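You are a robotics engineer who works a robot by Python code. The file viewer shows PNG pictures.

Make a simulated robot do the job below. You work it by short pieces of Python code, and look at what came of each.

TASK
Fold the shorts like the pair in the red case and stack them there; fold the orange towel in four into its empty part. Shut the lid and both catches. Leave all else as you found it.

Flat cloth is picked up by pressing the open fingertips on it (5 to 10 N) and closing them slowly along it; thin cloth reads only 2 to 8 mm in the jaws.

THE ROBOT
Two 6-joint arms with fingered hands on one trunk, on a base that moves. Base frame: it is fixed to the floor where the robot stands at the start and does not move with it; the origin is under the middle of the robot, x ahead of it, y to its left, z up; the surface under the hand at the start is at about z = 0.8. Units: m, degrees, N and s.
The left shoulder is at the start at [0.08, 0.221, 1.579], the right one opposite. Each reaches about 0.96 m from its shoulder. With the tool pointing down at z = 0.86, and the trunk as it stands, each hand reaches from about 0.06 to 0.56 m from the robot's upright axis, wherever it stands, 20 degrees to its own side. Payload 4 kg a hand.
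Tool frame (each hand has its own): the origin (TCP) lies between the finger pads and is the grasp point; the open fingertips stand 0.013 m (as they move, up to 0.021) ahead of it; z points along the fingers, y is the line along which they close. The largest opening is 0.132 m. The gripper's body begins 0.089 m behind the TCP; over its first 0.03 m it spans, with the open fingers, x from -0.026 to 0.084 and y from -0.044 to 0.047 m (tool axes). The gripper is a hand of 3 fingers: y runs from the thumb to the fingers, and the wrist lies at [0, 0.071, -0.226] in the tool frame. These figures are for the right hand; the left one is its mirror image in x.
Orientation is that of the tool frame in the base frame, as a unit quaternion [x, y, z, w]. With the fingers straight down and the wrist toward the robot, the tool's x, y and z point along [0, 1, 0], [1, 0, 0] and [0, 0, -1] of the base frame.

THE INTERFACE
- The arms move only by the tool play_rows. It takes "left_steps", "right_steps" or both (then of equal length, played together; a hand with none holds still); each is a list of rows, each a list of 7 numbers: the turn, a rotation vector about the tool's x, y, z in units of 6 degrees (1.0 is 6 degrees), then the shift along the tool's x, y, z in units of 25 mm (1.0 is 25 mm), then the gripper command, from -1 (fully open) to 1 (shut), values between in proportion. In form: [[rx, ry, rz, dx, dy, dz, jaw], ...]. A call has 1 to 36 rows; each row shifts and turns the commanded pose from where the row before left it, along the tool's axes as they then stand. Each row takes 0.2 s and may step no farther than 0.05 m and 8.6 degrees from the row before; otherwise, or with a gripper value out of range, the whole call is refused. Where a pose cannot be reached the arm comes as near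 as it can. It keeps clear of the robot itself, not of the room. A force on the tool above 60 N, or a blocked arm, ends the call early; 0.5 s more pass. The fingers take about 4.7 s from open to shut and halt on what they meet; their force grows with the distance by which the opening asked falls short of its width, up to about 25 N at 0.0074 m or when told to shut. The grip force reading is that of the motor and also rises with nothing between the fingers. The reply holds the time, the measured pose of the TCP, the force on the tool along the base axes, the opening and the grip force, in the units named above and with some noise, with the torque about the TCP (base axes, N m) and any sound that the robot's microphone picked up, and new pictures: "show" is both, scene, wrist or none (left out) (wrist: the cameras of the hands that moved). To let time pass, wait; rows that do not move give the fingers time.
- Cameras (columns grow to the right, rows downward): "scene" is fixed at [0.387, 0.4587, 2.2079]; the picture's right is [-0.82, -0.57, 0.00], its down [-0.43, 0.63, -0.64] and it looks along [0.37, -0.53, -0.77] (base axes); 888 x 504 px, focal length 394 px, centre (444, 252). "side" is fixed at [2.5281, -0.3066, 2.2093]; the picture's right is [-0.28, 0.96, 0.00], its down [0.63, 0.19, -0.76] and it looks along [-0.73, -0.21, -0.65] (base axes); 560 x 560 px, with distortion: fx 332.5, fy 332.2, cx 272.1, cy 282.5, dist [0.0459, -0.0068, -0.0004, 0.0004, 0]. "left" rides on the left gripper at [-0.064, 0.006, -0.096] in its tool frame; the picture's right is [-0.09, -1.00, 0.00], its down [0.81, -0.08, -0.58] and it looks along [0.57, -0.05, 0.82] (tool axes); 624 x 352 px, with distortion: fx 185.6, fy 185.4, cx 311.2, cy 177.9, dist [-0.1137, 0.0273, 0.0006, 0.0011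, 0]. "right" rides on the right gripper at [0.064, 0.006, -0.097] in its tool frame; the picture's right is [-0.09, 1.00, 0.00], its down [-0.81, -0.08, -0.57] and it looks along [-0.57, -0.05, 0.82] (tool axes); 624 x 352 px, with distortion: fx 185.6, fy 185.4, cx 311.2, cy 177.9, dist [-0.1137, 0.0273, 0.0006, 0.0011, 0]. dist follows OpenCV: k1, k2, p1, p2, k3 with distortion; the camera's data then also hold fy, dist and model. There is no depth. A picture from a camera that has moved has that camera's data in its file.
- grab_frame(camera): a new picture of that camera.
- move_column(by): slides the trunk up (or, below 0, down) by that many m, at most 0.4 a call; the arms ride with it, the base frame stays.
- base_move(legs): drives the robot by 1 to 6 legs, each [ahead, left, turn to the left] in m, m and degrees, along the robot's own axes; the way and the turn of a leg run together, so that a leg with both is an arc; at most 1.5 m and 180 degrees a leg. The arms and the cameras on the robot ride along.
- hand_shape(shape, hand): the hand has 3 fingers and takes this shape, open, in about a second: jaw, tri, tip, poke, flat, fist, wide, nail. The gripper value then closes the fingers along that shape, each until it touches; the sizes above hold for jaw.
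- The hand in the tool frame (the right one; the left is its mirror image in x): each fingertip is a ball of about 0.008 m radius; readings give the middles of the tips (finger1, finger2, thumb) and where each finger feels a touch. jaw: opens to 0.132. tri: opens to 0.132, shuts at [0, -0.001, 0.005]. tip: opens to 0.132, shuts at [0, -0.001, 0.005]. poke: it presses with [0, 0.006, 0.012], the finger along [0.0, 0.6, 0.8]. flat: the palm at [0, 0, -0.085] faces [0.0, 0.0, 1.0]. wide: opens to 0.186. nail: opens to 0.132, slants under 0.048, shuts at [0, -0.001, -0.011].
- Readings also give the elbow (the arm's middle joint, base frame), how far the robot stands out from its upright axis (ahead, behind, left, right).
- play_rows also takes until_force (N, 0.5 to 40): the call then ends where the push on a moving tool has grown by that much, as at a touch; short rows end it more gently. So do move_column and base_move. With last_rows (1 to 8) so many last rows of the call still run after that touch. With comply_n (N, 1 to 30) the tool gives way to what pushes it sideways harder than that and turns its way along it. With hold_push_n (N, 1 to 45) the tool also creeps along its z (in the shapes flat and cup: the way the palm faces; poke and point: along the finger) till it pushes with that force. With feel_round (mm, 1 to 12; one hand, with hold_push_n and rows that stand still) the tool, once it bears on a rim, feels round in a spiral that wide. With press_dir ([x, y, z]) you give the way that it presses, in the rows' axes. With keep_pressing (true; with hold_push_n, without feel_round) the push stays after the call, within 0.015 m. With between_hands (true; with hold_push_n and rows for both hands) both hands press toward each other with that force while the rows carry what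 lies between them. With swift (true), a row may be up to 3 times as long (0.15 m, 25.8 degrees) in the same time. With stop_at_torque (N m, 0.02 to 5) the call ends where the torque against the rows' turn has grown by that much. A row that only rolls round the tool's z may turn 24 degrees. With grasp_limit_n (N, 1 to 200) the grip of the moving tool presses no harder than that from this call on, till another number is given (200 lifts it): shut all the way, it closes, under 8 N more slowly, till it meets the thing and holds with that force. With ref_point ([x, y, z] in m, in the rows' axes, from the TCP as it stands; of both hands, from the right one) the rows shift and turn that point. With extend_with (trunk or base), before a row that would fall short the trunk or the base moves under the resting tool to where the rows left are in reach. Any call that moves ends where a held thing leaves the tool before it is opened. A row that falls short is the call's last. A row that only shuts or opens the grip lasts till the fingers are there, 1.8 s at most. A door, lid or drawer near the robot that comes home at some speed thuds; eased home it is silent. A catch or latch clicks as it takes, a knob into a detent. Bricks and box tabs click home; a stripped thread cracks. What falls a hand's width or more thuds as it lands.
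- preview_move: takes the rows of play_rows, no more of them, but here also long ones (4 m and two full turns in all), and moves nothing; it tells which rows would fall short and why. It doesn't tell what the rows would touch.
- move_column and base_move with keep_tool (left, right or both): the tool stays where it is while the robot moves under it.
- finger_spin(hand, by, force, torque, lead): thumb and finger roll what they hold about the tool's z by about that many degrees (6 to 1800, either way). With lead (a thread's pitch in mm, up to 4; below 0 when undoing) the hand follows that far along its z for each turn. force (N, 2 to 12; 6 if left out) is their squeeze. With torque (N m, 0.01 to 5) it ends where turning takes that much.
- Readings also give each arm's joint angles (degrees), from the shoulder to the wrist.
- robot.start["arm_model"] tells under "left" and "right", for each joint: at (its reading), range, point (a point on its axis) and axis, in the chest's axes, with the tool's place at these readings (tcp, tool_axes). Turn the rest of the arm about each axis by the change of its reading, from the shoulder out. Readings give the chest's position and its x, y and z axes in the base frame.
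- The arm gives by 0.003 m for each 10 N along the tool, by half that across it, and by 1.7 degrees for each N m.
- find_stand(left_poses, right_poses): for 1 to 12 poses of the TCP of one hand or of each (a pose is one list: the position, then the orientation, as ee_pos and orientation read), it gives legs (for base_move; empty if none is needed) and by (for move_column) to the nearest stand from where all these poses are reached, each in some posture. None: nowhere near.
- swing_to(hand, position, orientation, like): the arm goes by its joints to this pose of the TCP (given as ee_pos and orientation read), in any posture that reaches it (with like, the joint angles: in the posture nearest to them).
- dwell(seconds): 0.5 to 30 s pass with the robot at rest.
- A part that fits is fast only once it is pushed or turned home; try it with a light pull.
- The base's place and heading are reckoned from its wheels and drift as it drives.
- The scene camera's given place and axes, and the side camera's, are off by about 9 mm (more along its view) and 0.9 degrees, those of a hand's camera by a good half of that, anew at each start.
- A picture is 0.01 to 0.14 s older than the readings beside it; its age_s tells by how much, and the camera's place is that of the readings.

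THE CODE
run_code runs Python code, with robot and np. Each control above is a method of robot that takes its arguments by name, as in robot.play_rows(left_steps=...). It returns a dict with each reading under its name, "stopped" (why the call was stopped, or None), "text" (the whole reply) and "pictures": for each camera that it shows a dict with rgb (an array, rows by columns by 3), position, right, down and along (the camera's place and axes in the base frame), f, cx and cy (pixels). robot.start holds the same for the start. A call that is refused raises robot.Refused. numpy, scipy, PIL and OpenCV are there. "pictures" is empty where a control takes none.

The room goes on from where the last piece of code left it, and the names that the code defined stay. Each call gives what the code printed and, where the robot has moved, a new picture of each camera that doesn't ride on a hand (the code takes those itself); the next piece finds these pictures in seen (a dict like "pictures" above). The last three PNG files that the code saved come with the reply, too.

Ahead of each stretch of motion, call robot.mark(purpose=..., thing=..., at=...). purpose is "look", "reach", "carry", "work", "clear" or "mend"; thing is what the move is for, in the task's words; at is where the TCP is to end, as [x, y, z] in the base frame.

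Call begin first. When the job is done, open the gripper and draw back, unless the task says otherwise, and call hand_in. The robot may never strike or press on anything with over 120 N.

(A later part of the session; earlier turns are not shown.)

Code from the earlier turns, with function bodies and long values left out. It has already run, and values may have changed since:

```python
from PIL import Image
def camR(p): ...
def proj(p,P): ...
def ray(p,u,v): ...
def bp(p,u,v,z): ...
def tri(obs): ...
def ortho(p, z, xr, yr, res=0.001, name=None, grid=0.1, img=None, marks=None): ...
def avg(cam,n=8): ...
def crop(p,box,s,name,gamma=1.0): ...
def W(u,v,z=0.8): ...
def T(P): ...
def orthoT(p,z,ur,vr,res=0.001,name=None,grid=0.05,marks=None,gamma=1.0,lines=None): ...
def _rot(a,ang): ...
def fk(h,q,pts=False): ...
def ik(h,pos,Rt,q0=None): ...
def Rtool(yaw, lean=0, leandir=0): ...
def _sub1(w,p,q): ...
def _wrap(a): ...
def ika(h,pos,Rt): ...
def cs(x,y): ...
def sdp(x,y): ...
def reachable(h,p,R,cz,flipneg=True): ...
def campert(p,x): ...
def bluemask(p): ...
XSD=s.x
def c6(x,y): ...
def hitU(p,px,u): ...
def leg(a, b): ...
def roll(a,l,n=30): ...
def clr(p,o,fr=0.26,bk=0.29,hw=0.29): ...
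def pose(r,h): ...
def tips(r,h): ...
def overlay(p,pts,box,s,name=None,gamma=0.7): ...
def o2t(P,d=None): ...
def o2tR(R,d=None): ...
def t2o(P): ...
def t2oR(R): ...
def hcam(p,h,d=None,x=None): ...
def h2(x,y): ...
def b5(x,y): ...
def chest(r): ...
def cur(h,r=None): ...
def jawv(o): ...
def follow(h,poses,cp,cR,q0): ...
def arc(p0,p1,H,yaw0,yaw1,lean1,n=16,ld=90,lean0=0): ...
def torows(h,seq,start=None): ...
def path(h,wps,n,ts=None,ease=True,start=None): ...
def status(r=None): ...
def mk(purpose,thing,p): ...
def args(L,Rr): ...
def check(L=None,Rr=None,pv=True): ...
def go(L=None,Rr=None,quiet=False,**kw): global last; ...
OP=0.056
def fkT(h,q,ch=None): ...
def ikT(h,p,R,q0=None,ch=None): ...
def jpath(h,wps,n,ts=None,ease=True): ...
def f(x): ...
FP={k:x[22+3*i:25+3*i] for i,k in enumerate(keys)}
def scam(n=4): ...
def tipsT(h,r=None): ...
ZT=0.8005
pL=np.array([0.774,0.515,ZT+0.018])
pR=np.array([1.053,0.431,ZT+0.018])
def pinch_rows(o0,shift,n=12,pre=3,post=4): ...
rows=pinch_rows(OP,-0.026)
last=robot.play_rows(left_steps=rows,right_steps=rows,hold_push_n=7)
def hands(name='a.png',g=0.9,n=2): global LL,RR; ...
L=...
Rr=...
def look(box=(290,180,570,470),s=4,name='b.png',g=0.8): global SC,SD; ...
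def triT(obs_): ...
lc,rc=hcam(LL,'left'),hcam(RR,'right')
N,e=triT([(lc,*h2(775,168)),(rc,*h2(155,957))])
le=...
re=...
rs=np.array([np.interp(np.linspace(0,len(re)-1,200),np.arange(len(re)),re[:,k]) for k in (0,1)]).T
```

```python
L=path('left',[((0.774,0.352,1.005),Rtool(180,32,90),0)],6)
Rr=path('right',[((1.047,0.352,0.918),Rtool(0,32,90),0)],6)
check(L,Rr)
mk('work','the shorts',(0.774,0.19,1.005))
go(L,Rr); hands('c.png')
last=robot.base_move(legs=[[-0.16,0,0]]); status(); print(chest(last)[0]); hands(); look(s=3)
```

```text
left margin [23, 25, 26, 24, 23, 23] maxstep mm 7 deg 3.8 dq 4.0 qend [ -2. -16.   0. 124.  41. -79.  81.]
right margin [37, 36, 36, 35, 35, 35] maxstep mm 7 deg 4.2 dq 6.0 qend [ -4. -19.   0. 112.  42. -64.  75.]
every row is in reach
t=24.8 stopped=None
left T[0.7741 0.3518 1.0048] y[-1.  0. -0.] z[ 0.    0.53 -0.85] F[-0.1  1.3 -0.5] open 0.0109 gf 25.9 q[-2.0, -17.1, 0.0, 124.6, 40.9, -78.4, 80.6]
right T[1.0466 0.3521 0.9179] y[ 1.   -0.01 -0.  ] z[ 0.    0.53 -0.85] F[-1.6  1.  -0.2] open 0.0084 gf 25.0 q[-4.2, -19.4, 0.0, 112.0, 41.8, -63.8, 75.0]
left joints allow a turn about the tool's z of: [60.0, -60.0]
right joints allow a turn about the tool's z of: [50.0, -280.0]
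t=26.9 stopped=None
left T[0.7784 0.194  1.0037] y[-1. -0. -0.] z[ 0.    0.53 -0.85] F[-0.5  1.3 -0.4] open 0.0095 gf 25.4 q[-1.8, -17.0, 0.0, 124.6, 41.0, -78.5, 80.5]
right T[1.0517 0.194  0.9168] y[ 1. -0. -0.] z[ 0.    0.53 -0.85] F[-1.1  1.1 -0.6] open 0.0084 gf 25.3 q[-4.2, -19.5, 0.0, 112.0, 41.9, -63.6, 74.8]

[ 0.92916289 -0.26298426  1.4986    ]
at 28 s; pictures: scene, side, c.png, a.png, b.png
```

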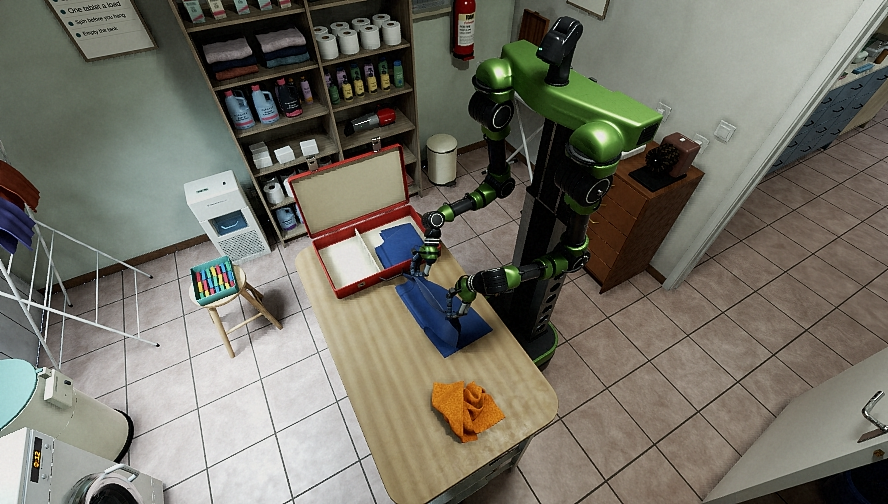

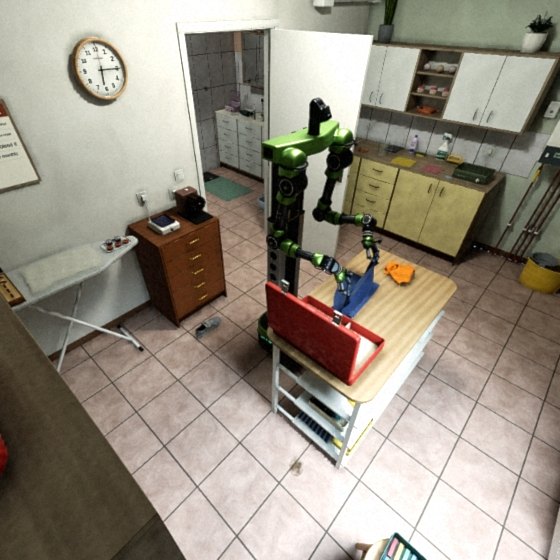

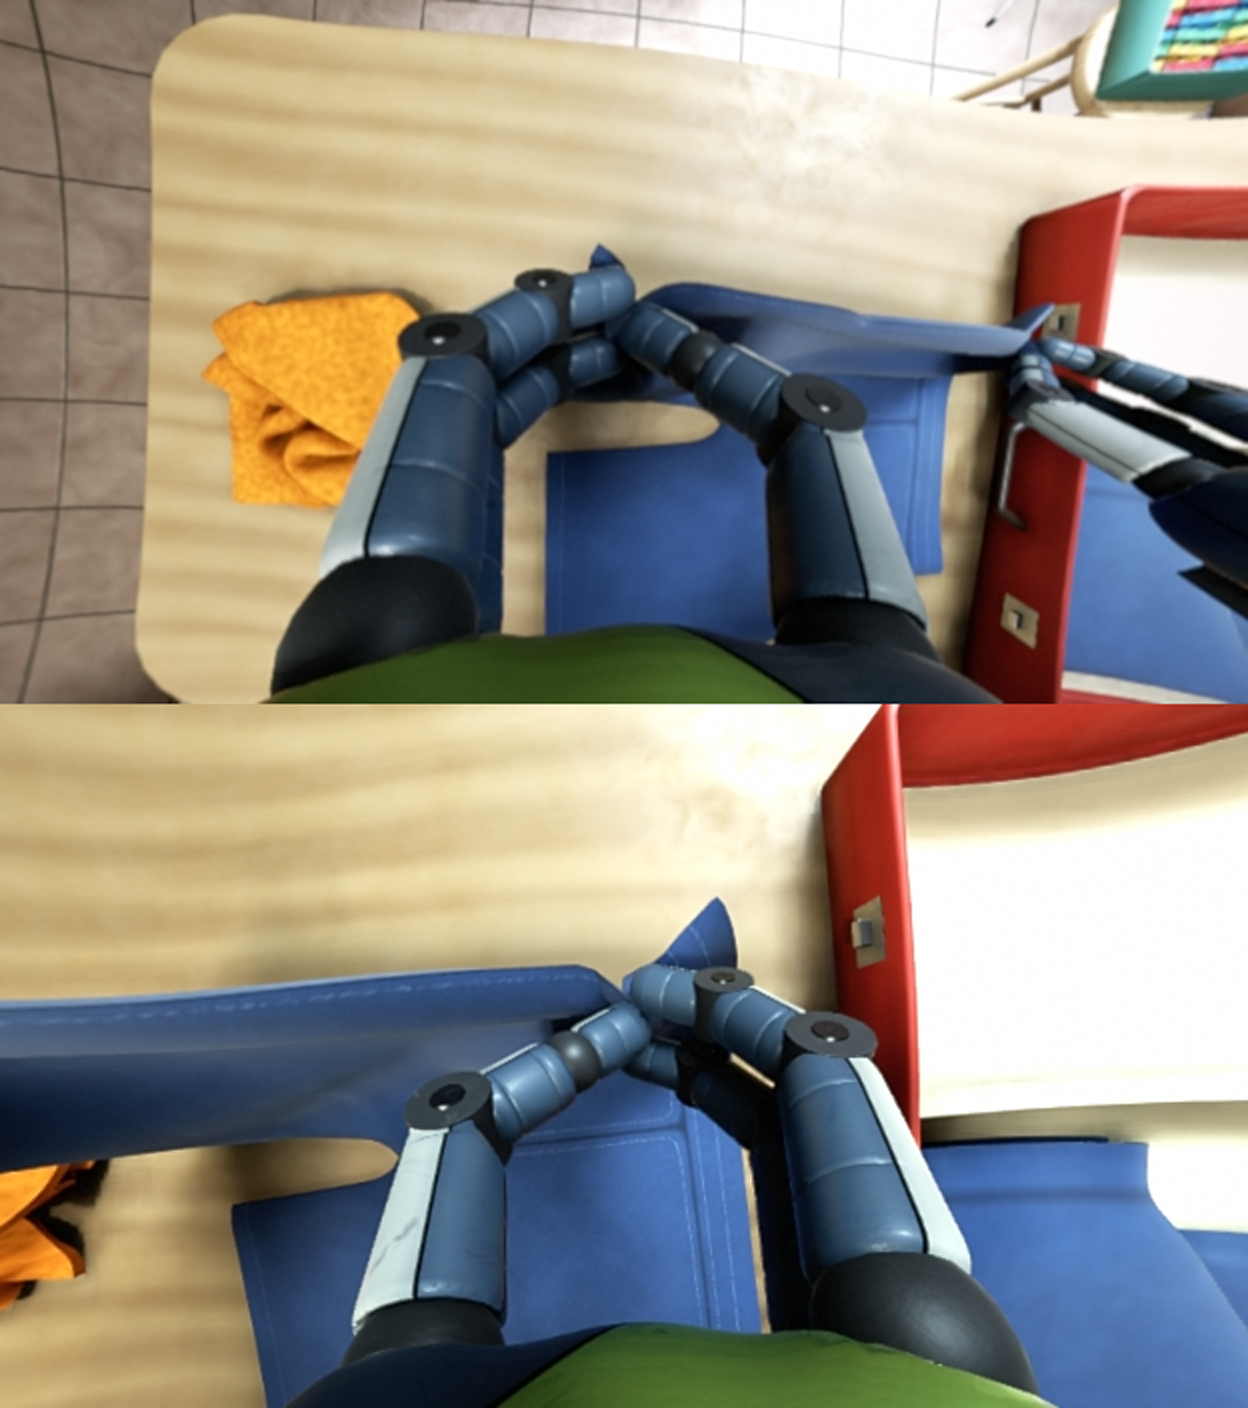

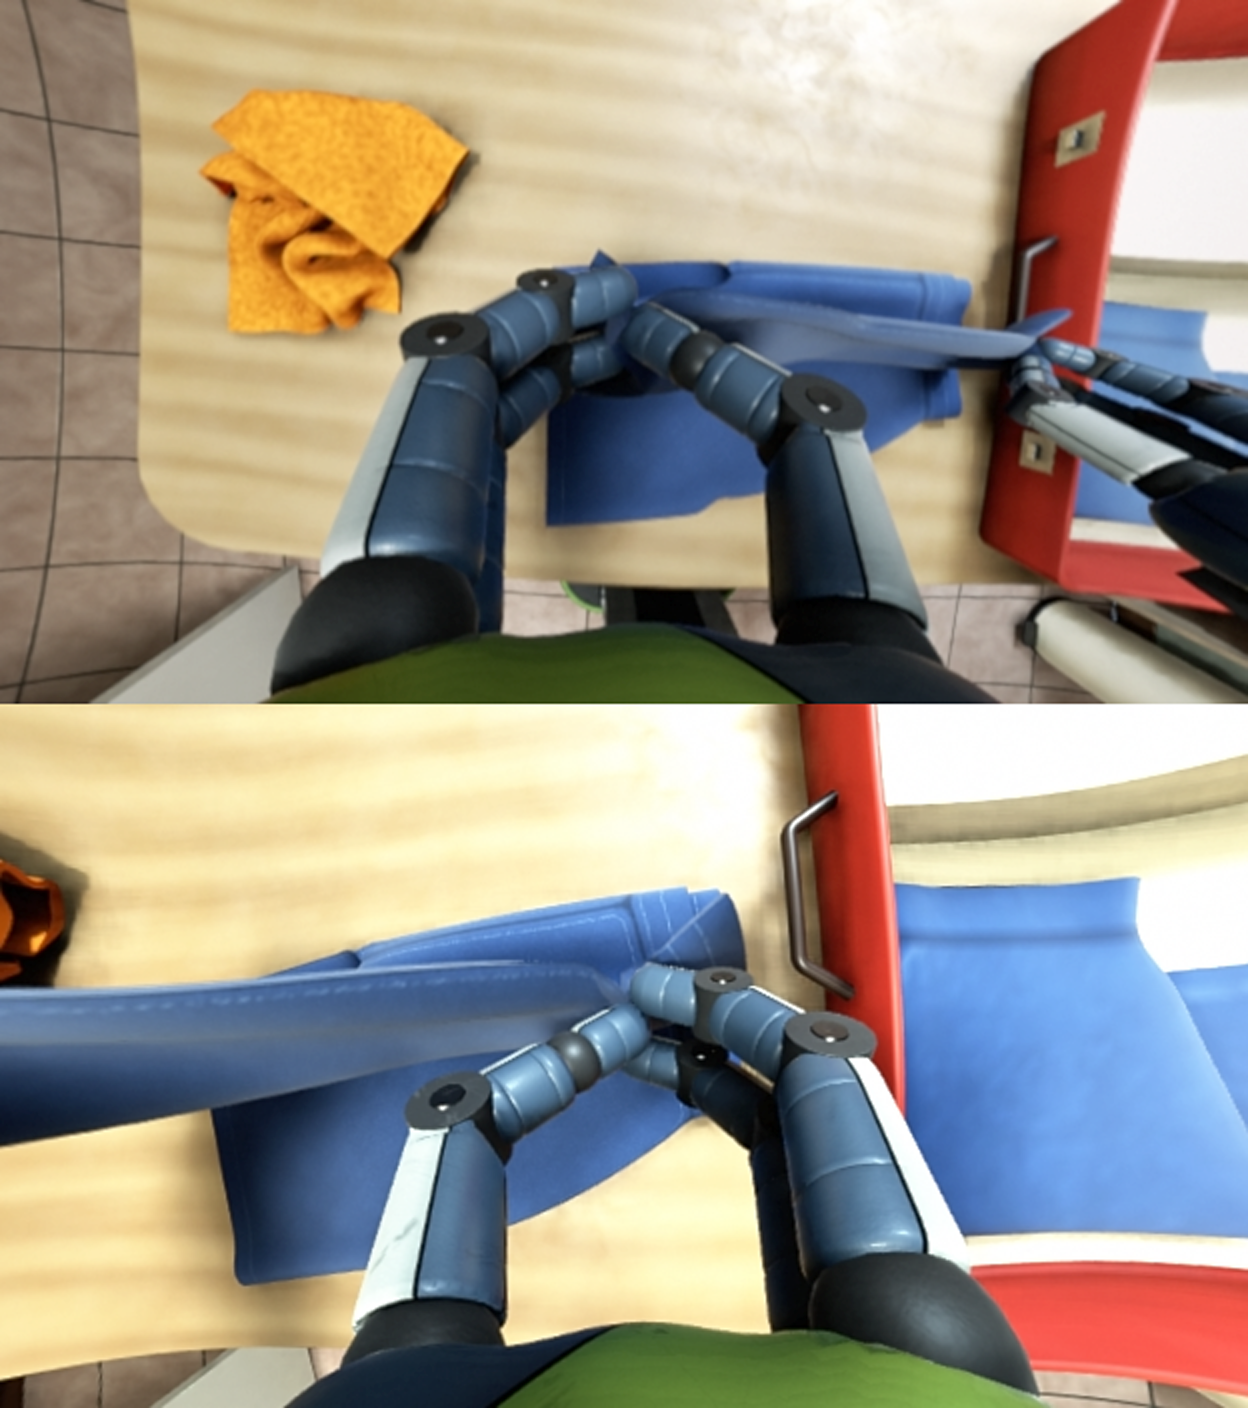

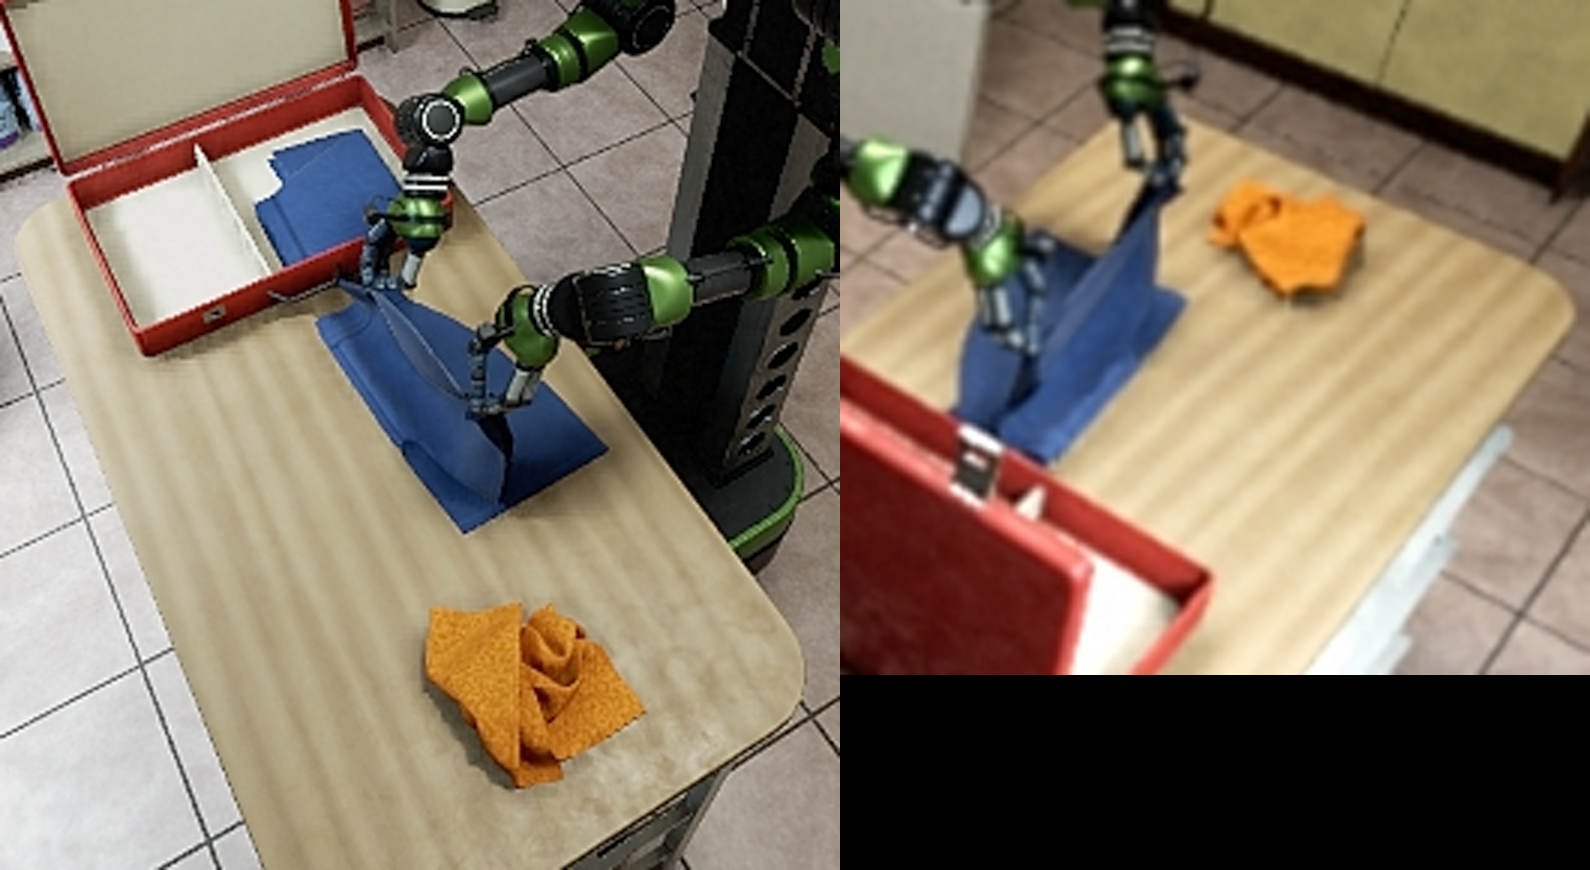

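```python
lc,rc=hcam(LL,'left'),hcam(RR,'right')
print('F',T(bp(lc,*h2(547,526),ZT+.001)),T(bp(rc,*h2(238,1284),ZT+.001)),'K',T(bp(lc,*h2(228,331),ZT+.001)),'G',T(bp(lc,*h2(961,416),ZT+.001)))
def b3(x,y): return (290+x/3-.33,180+y/3-.33)
print('F scene',T(bp(SC,*b3(608,449),ZT)),'E',T(bp(SC,*b3(464,533),ZT)),'D',T(bp(SC,*b3(503,503),ZT+0.005)))
a=orthoT(SC,ZT,(0.65,1.2),(-0.05,0.4),0.0007,lines=[[FP[k] for k in 'GBCADHEF']],gamma=0.6)
b=orthoT(lc,ZT,(0.65,1.2),(-0.05,0.4),0.0007,lines=[[FP[k] for k in 'GBCADHEF']],gamma=0.6)
Image.fromarray(np.hstack([a,b])).save('a.png')
crop(SC,(385,260,505,370),9,'b.png',0.5);
for lean in (45,55,65):
    L=path('left',[((0.774,0.11,0.94),Rtool(180,32+(lean-32)*.45,90),0),((0.772,0.042,0.828),Rtool(180,lean,90),0)],13)
    Rr=path('right',[((1.05,0.155,0.882),Rtool(4,32+(lean-32)*.45,90),0),((1.053,0.122,0.828),Rtool(8,lean,90),0)],13)
    check(L,Rr,pv=False)
```

```text
F [0.73213102 0.01756124 0.8015    ] [0.72450135 0.02575039 0.8015    ] K [0.42824983 0.17115449 0.8015    ] G [1.12940994 0.13983817 0.8015    ]
F scene [0.72974692 0.01868209 0.8005    ] E [0.72271435 0.24552613 0.8005    ] D [0.73116149 0.18243989 0.8055    ]
left margin [23, 22, 22, 22, 23, 25, 27, 28, 27, 27, 27, 27, 27] maxstep mm 23 deg 1.3 dq 6.0 qend [  3. -39.   0. 101.  70. -46.  23.]
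right margin [36, 36, 36, 36, 37, 38, 39, 38, 37, 37, 37, 36, 36] maxstep mm 11 deg 1.6 dq 4.0 qend [ -8. -30.   0.  98.  57. -41.  39.]
left margin [22, 22, 22, 23, 24, 26, 28, 27, 26, 25, 26, 26, 27] maxstep mm 23 deg 2.3 dq 9.0 qend [  5. -39.   0.  94.  86. -45.  -0.]
right margin [36, 36, 36, 37, 38, 38, 37, 36, 36, 35, 35, 35, 35] maxstep mm 11 deg 2.4 dq 6.0 qend [-10. -31.   0.  93.  75. -32.  16.]
left margin [22, 22, 22, 23, 25, 28, 27, 25, 25, 25, 26, 27, 28] maxstep mm 23 deg 3.2 dq 12.0 qend [  9. -38.   0.  86. 100. -50. -22.]
right margin [36, 36, 36, 37, 39, 37, 36, 35, 35, 35, 35, 35, 36] maxstep mm 11 deg 3.4 dq 11.0 qend [-12. -30.   0.  86. 103. -28. -17.]
at 28 s; pictures: a.png, b.png
```

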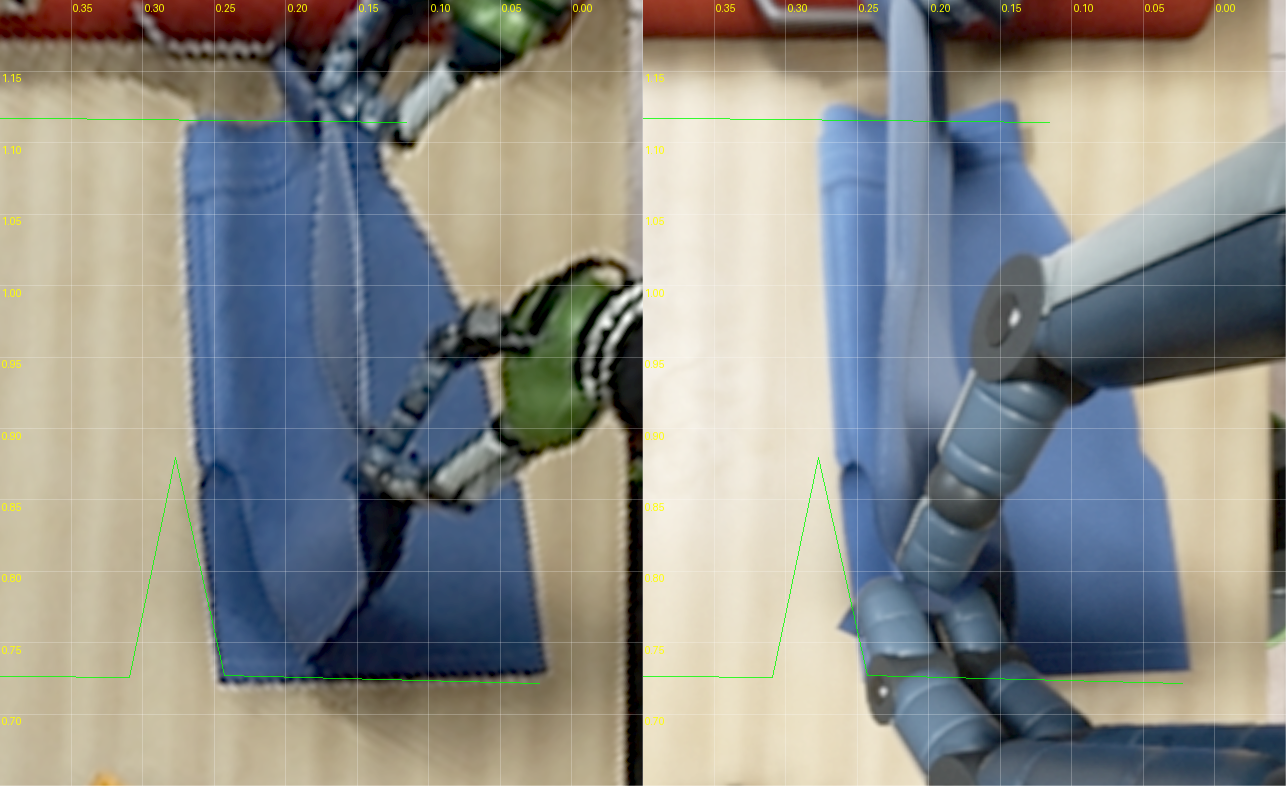

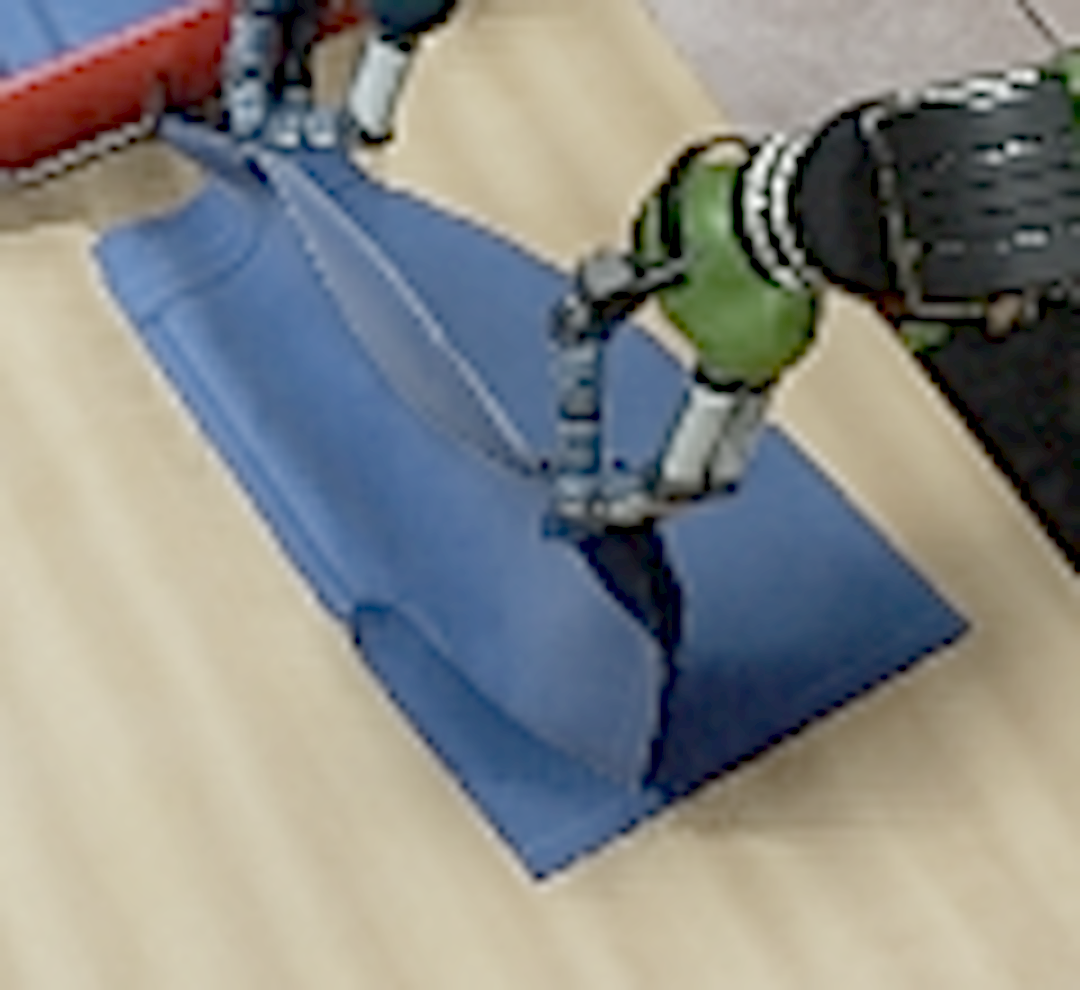

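```python
L=path('left',[((0.775,0.12,0.93),Rtool(180,45,90),0),((0.773,0.05,0.83),Rtool(180,60,90),0)],14)
Rr=path('right',[((1.054,0.165,0.88),Rtool(3,45,90),0),((1.057,0.138,0.83),Rtool(6,60,90),0)],14)
check(L,Rr)
mk('work','the shorts',L[-1][0])
go(L,Rr); hands(); look((350,250,520,380),6)
orthoT(SC,ZT+0.005,(0.65,1.2),(-0.05,0.4),0.0007,'c.png',gamma=0.6)
```

```text
left margin [23, 23, 23, 24, 26, 28, 31, 29, 28, 27, 27, 27, 28, 28] maxstep mm 21 deg 2.5 dq 10.0 qend [  4. -38.   0.  91.  95. -45. -10.]
right margin [36, 36, 37, 38, 39, 40, 39, 38, 37, 37, 37, 37, 37, 37] maxstep mm 9 deg 2.6 dq 7.0 qend [ -8. -29.   0.  89.  88. -32.   1.]
every row is in reach
t=31.1 stopped=None
left T[0.7728 0.0469 0.8318] y[-1. -0.  0.] z[-0.    0.87 -0.5 ] F[0.3 1.8 0.5] open 0.0095 gf 24.9 q[2.1, -38.4, 0.0, 91.2, 96.2, -43.1, -11.0]
right T[1.0573 0.135  0.8323] y[0.99 0.05 0.09] z[ 0.    0.87 -0.49] F[-3.2  0.9 -0.6] open 0.0080 gf 24.5 q[-7.9, -29.4, 0.0, 89.6, 88.0, -31.6, 0.9]
left joints allow a turn about the tool's z of: [310.0, -30.0]
right joints allow a turn about the tool's z of: [40.0, -290.0]
at 31 s; pictures: scene, side, a.png, b.png, c.png
```

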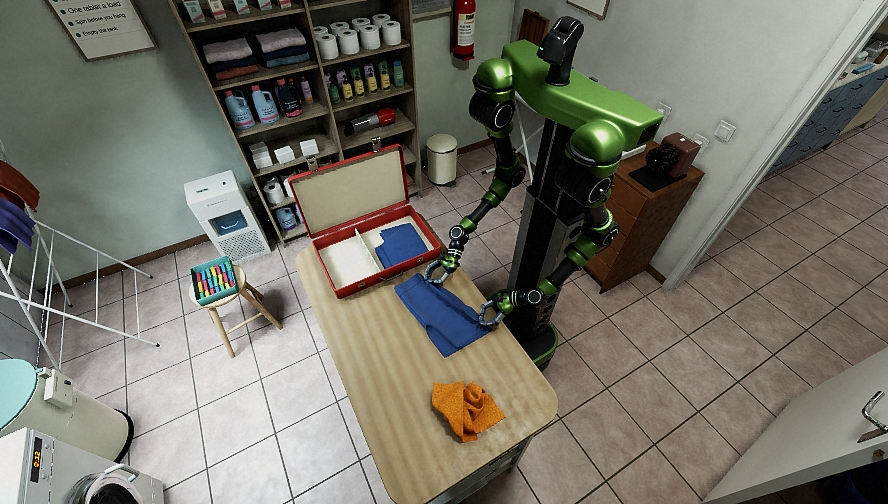

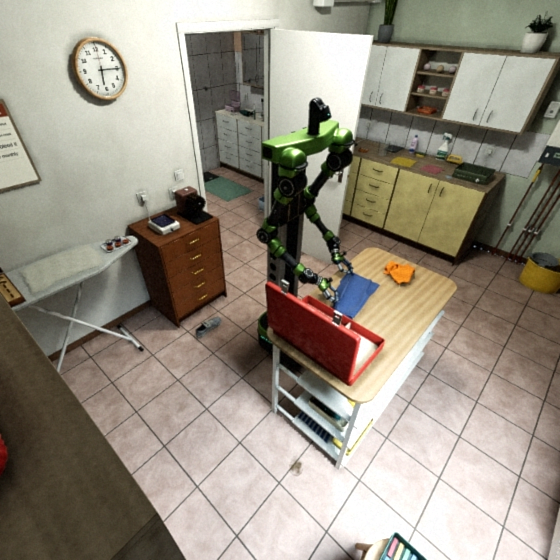

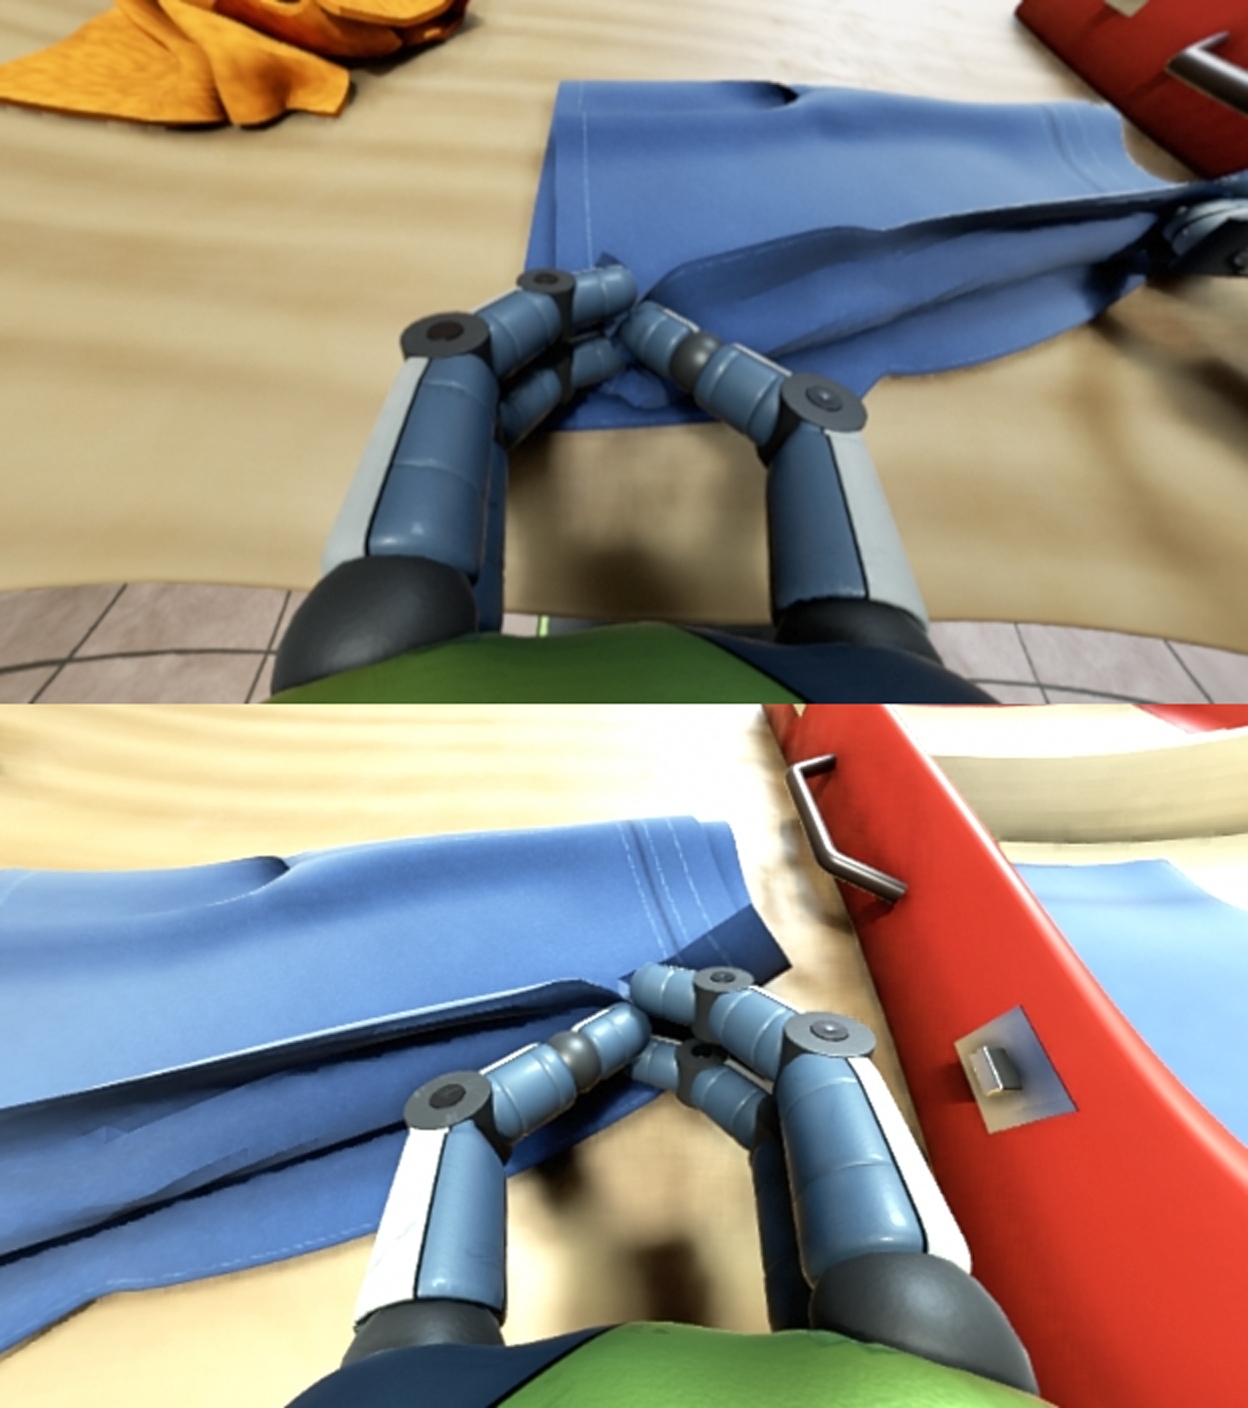

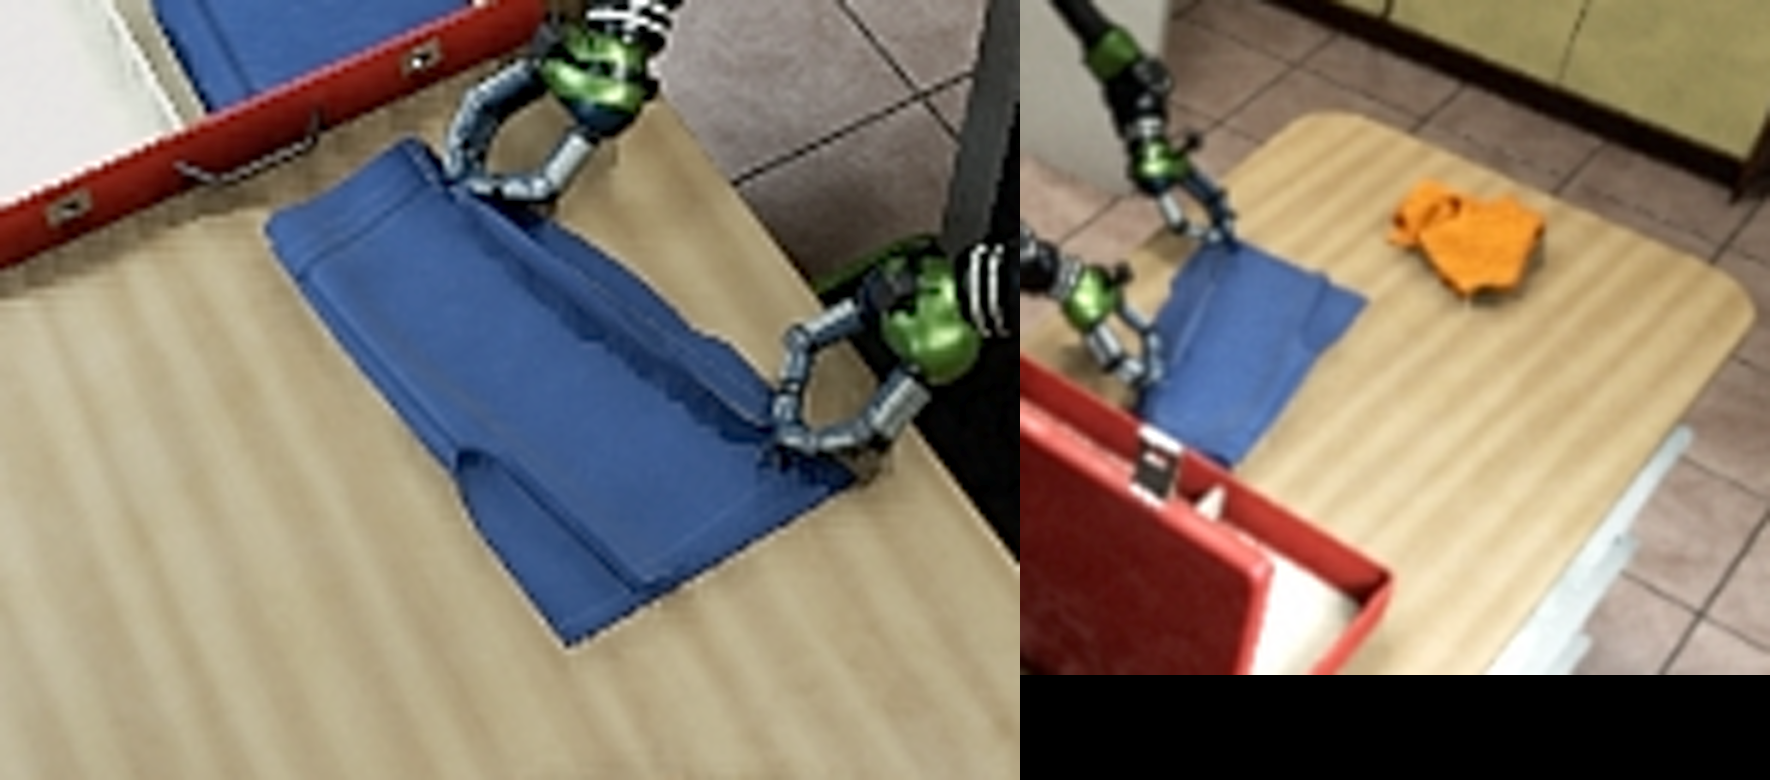

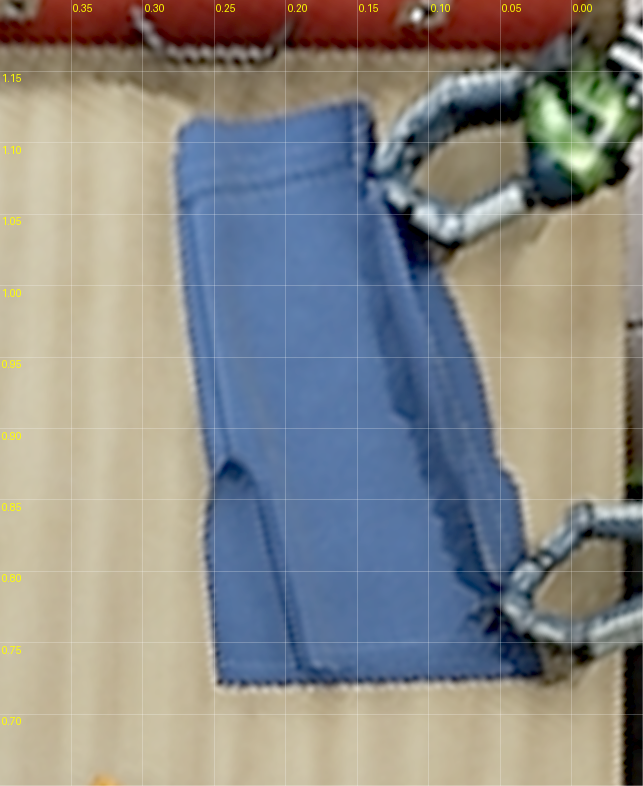

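```python
L=path('left',[((0.772,0.125,0.95),Rtool(180,60,90),0),((0.772,0.262,1.018),Rtool(180,60,90),0)],14)
Rr=path('right',[((1.05,0.185,0.89),Rtool(3,60,90),0),((1.043,0.27,0.925),Rtool(0,60,90),0)],14)
print([round(float(np.linalg.norm(a[0]-b[0])),3) for a,b in zip(L,Rr)])
check(L,Rr)
mk('mend','the shorts',L[-1][0])
go(L,Rr); hands(); look((350,250,520,380),6)
orthoT(SC,ZT+0.005,(0.65,1.2),(-0.05,0.4),0.0007,'c.png',gamma=0.6)
```

```text
[0.297, 0.296, 0.295, 0.294, 0.292, 0.291, 0.29, 0.289, 0.288, 0.288, 0.287, 0.287, 0.287, 0.287]
left margin [27, 27, 26, 26, 26, 27, 29, 31, 30, 30, 30, 31, 32, 33] maxstep mm 25 deg 0.1 dq 6.0 qend [ -0. -18.   0. 114.  55. -53.  48.]
right margin [37, 37, 37, 37, 38, 39, 40, 41, 43, 44, 46, 47, 49, 50] maxstep mm 15 deg 0.6 dq 4.0 qend [ -6. -16.   0.  97.  64. -38.  36.]
every row is in reach
t=34.5 stopped=None
left T[0.7719 0.2626 1.0167] y[-1.  0. -0.] z[ 0.01  0.86 -0.5 ] F[-0.8 -0.  -1. ] open 0.0095 gf 25.2 q[-0.2, -18.3, 0.0, 114.6, 55.7, -53.3, 47.8]
right T[1.0429 0.271  0.9233] y[ 1. -0. -0.] z[ 0.    0.86 -0.51] F[-1.7  1.1 -0.9] open 0.0080 gf 25.0 q[-5.9, -16.7, 0.0, 97.8, 64.1, -37.8, 36.2]
left joints allow a turn about the tool's z of: [270.0, -50.0]
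right joints allow a turn about the tool's z of: [40.0, -290.0]
at 37 s; pictures: scene, side, a.png, b.png, c.png
```

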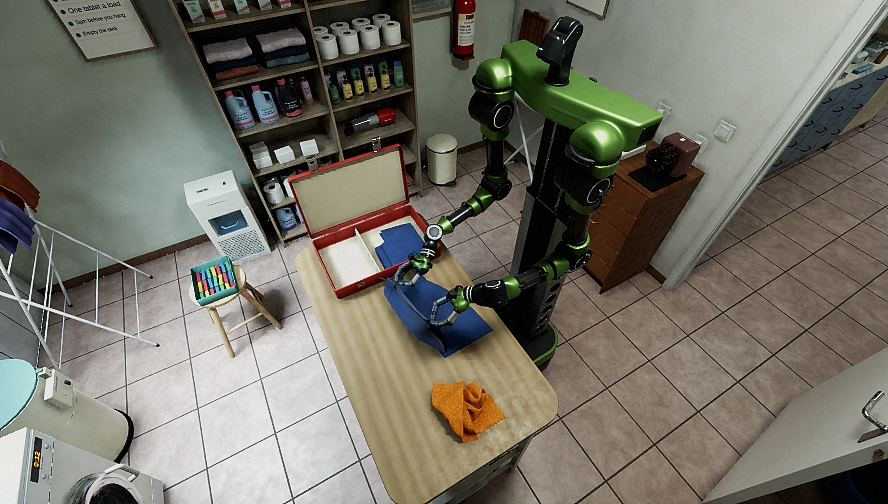

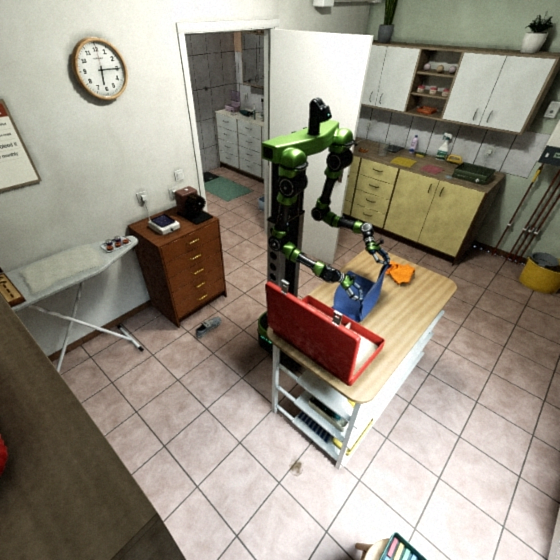

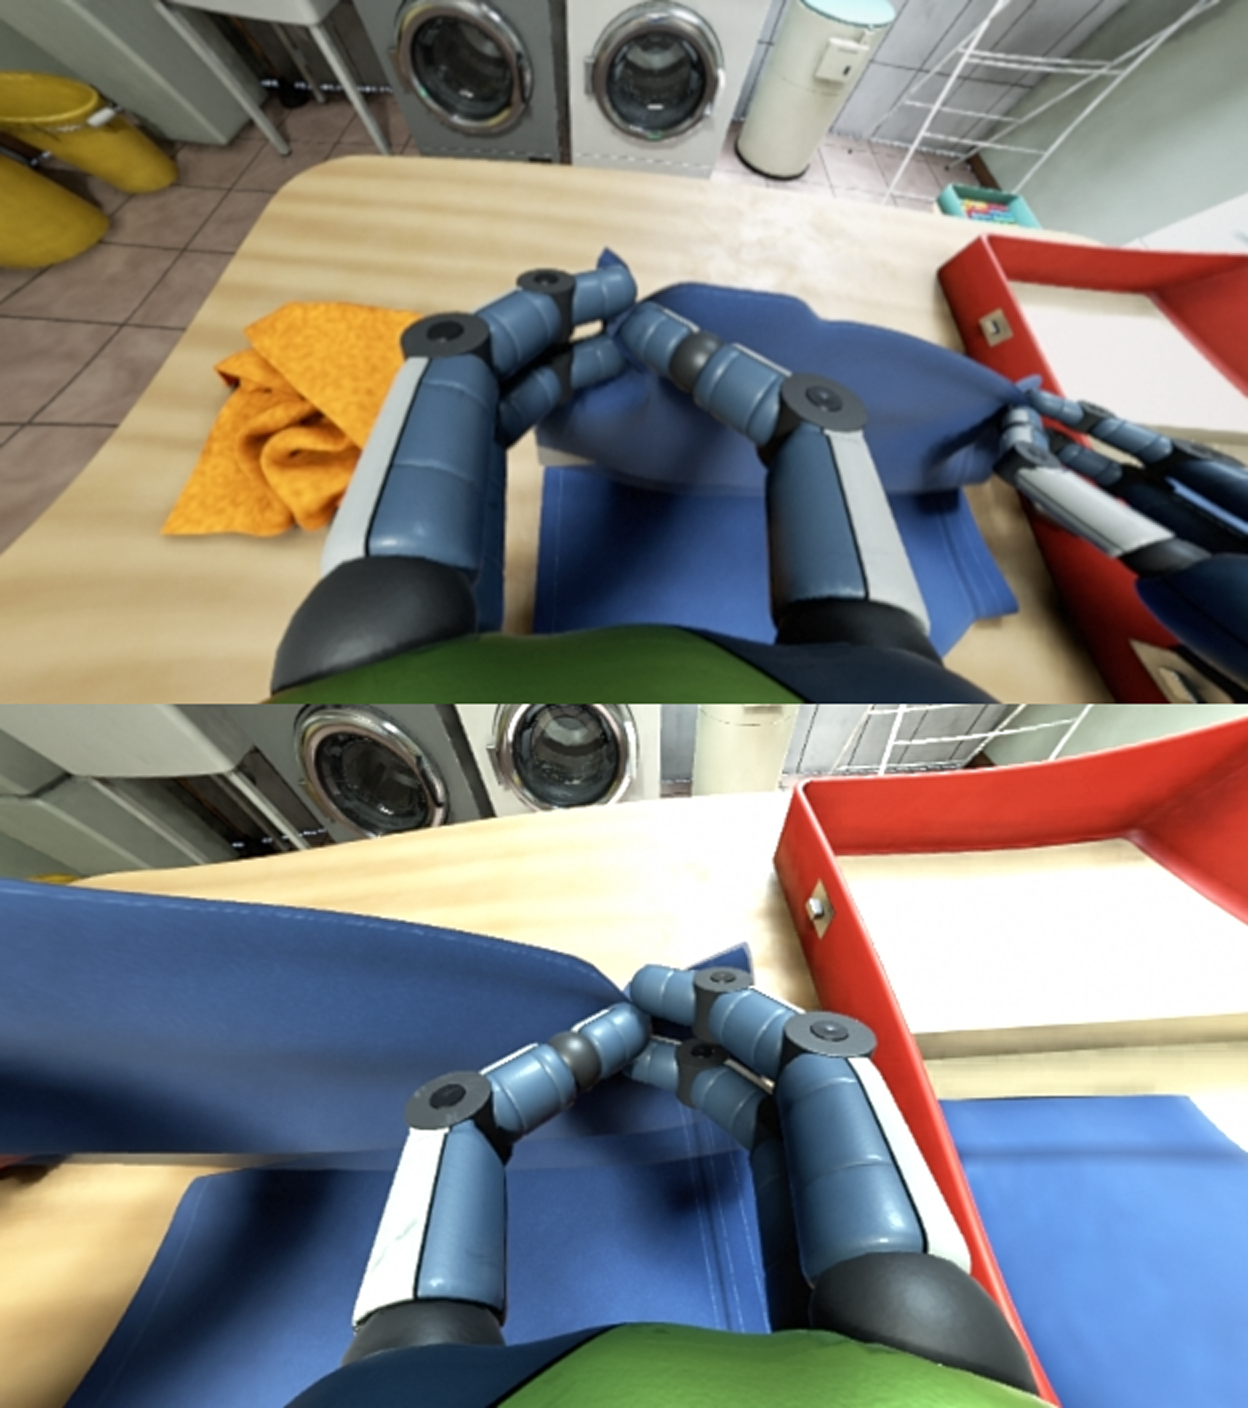

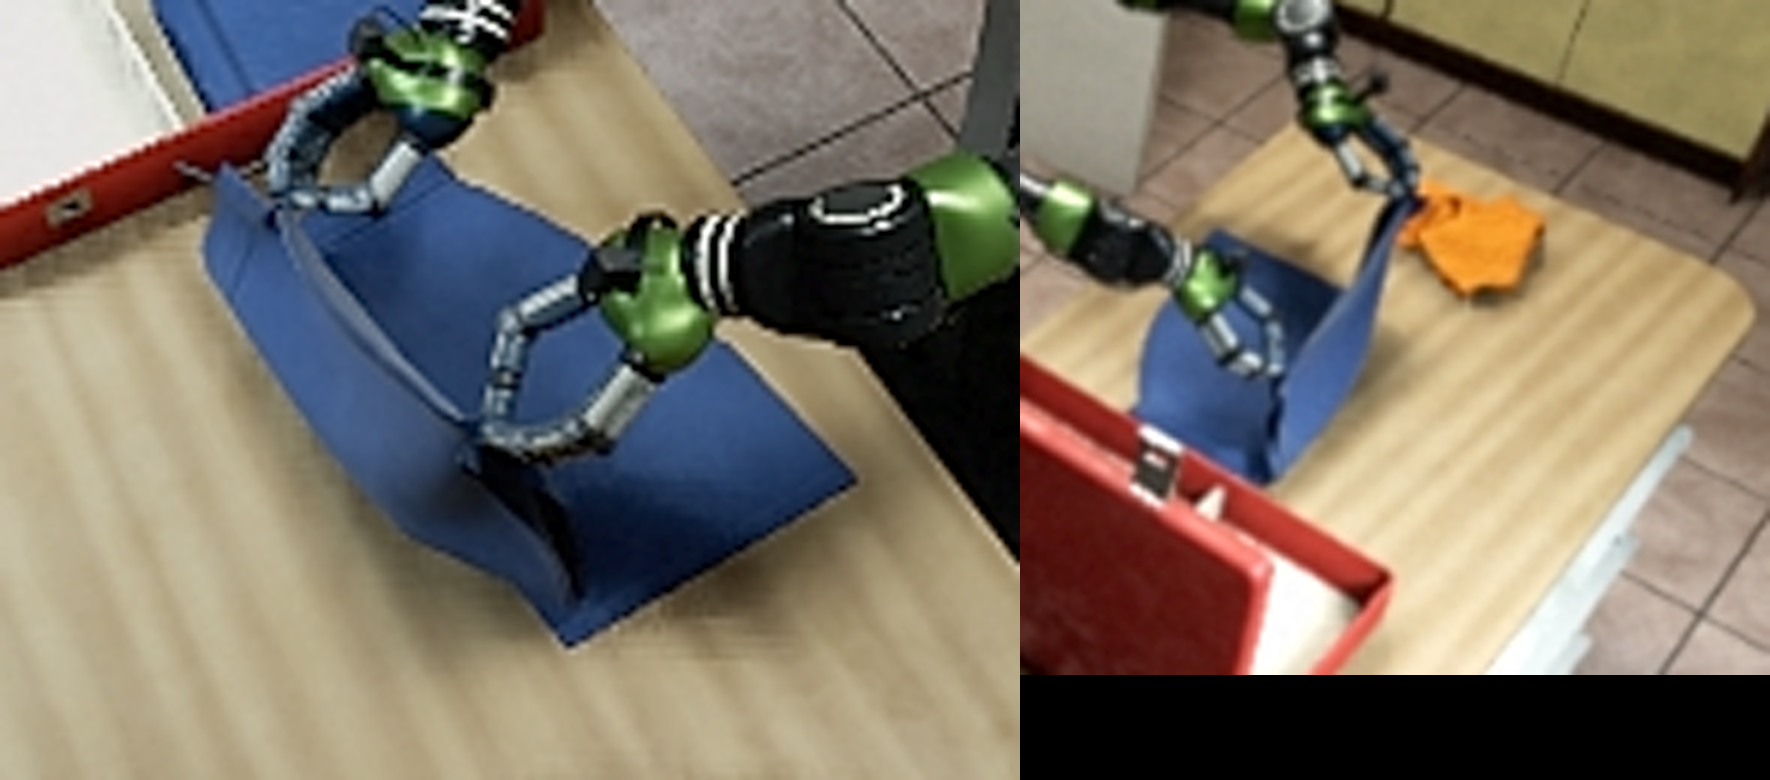

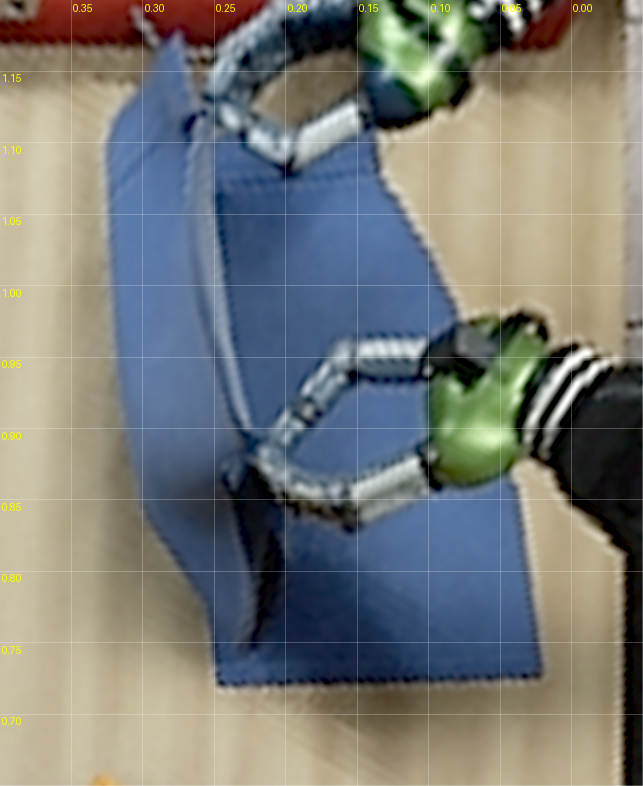

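```python
lc,rc=hcam(LL,'left'),hcam(RR,'right')
def b6(x,y): return (350+x/6-.42,250+y/6-.42)
crop(LL,(230,170,390,270),8,'a.png',0.55); crop(SC,(415,315,475,365),20,'b.png',0.5)
for q in ((538,430),(541,447)): print(triT([(lc,*h2(*q)),(SC,*b6(575,600))]))
crop(SD,(330,255,400,325),14,'c.png',0.8)
```

```text
(array([0.7209, 0.2544, 0.8824]), array([0.0107, 0.0107]))
(array([0.7243, 0.2487, 0.8686]), array([0.0075, 0.0075]))
at 37 s; pictures: a.png, b.png, c.png
```

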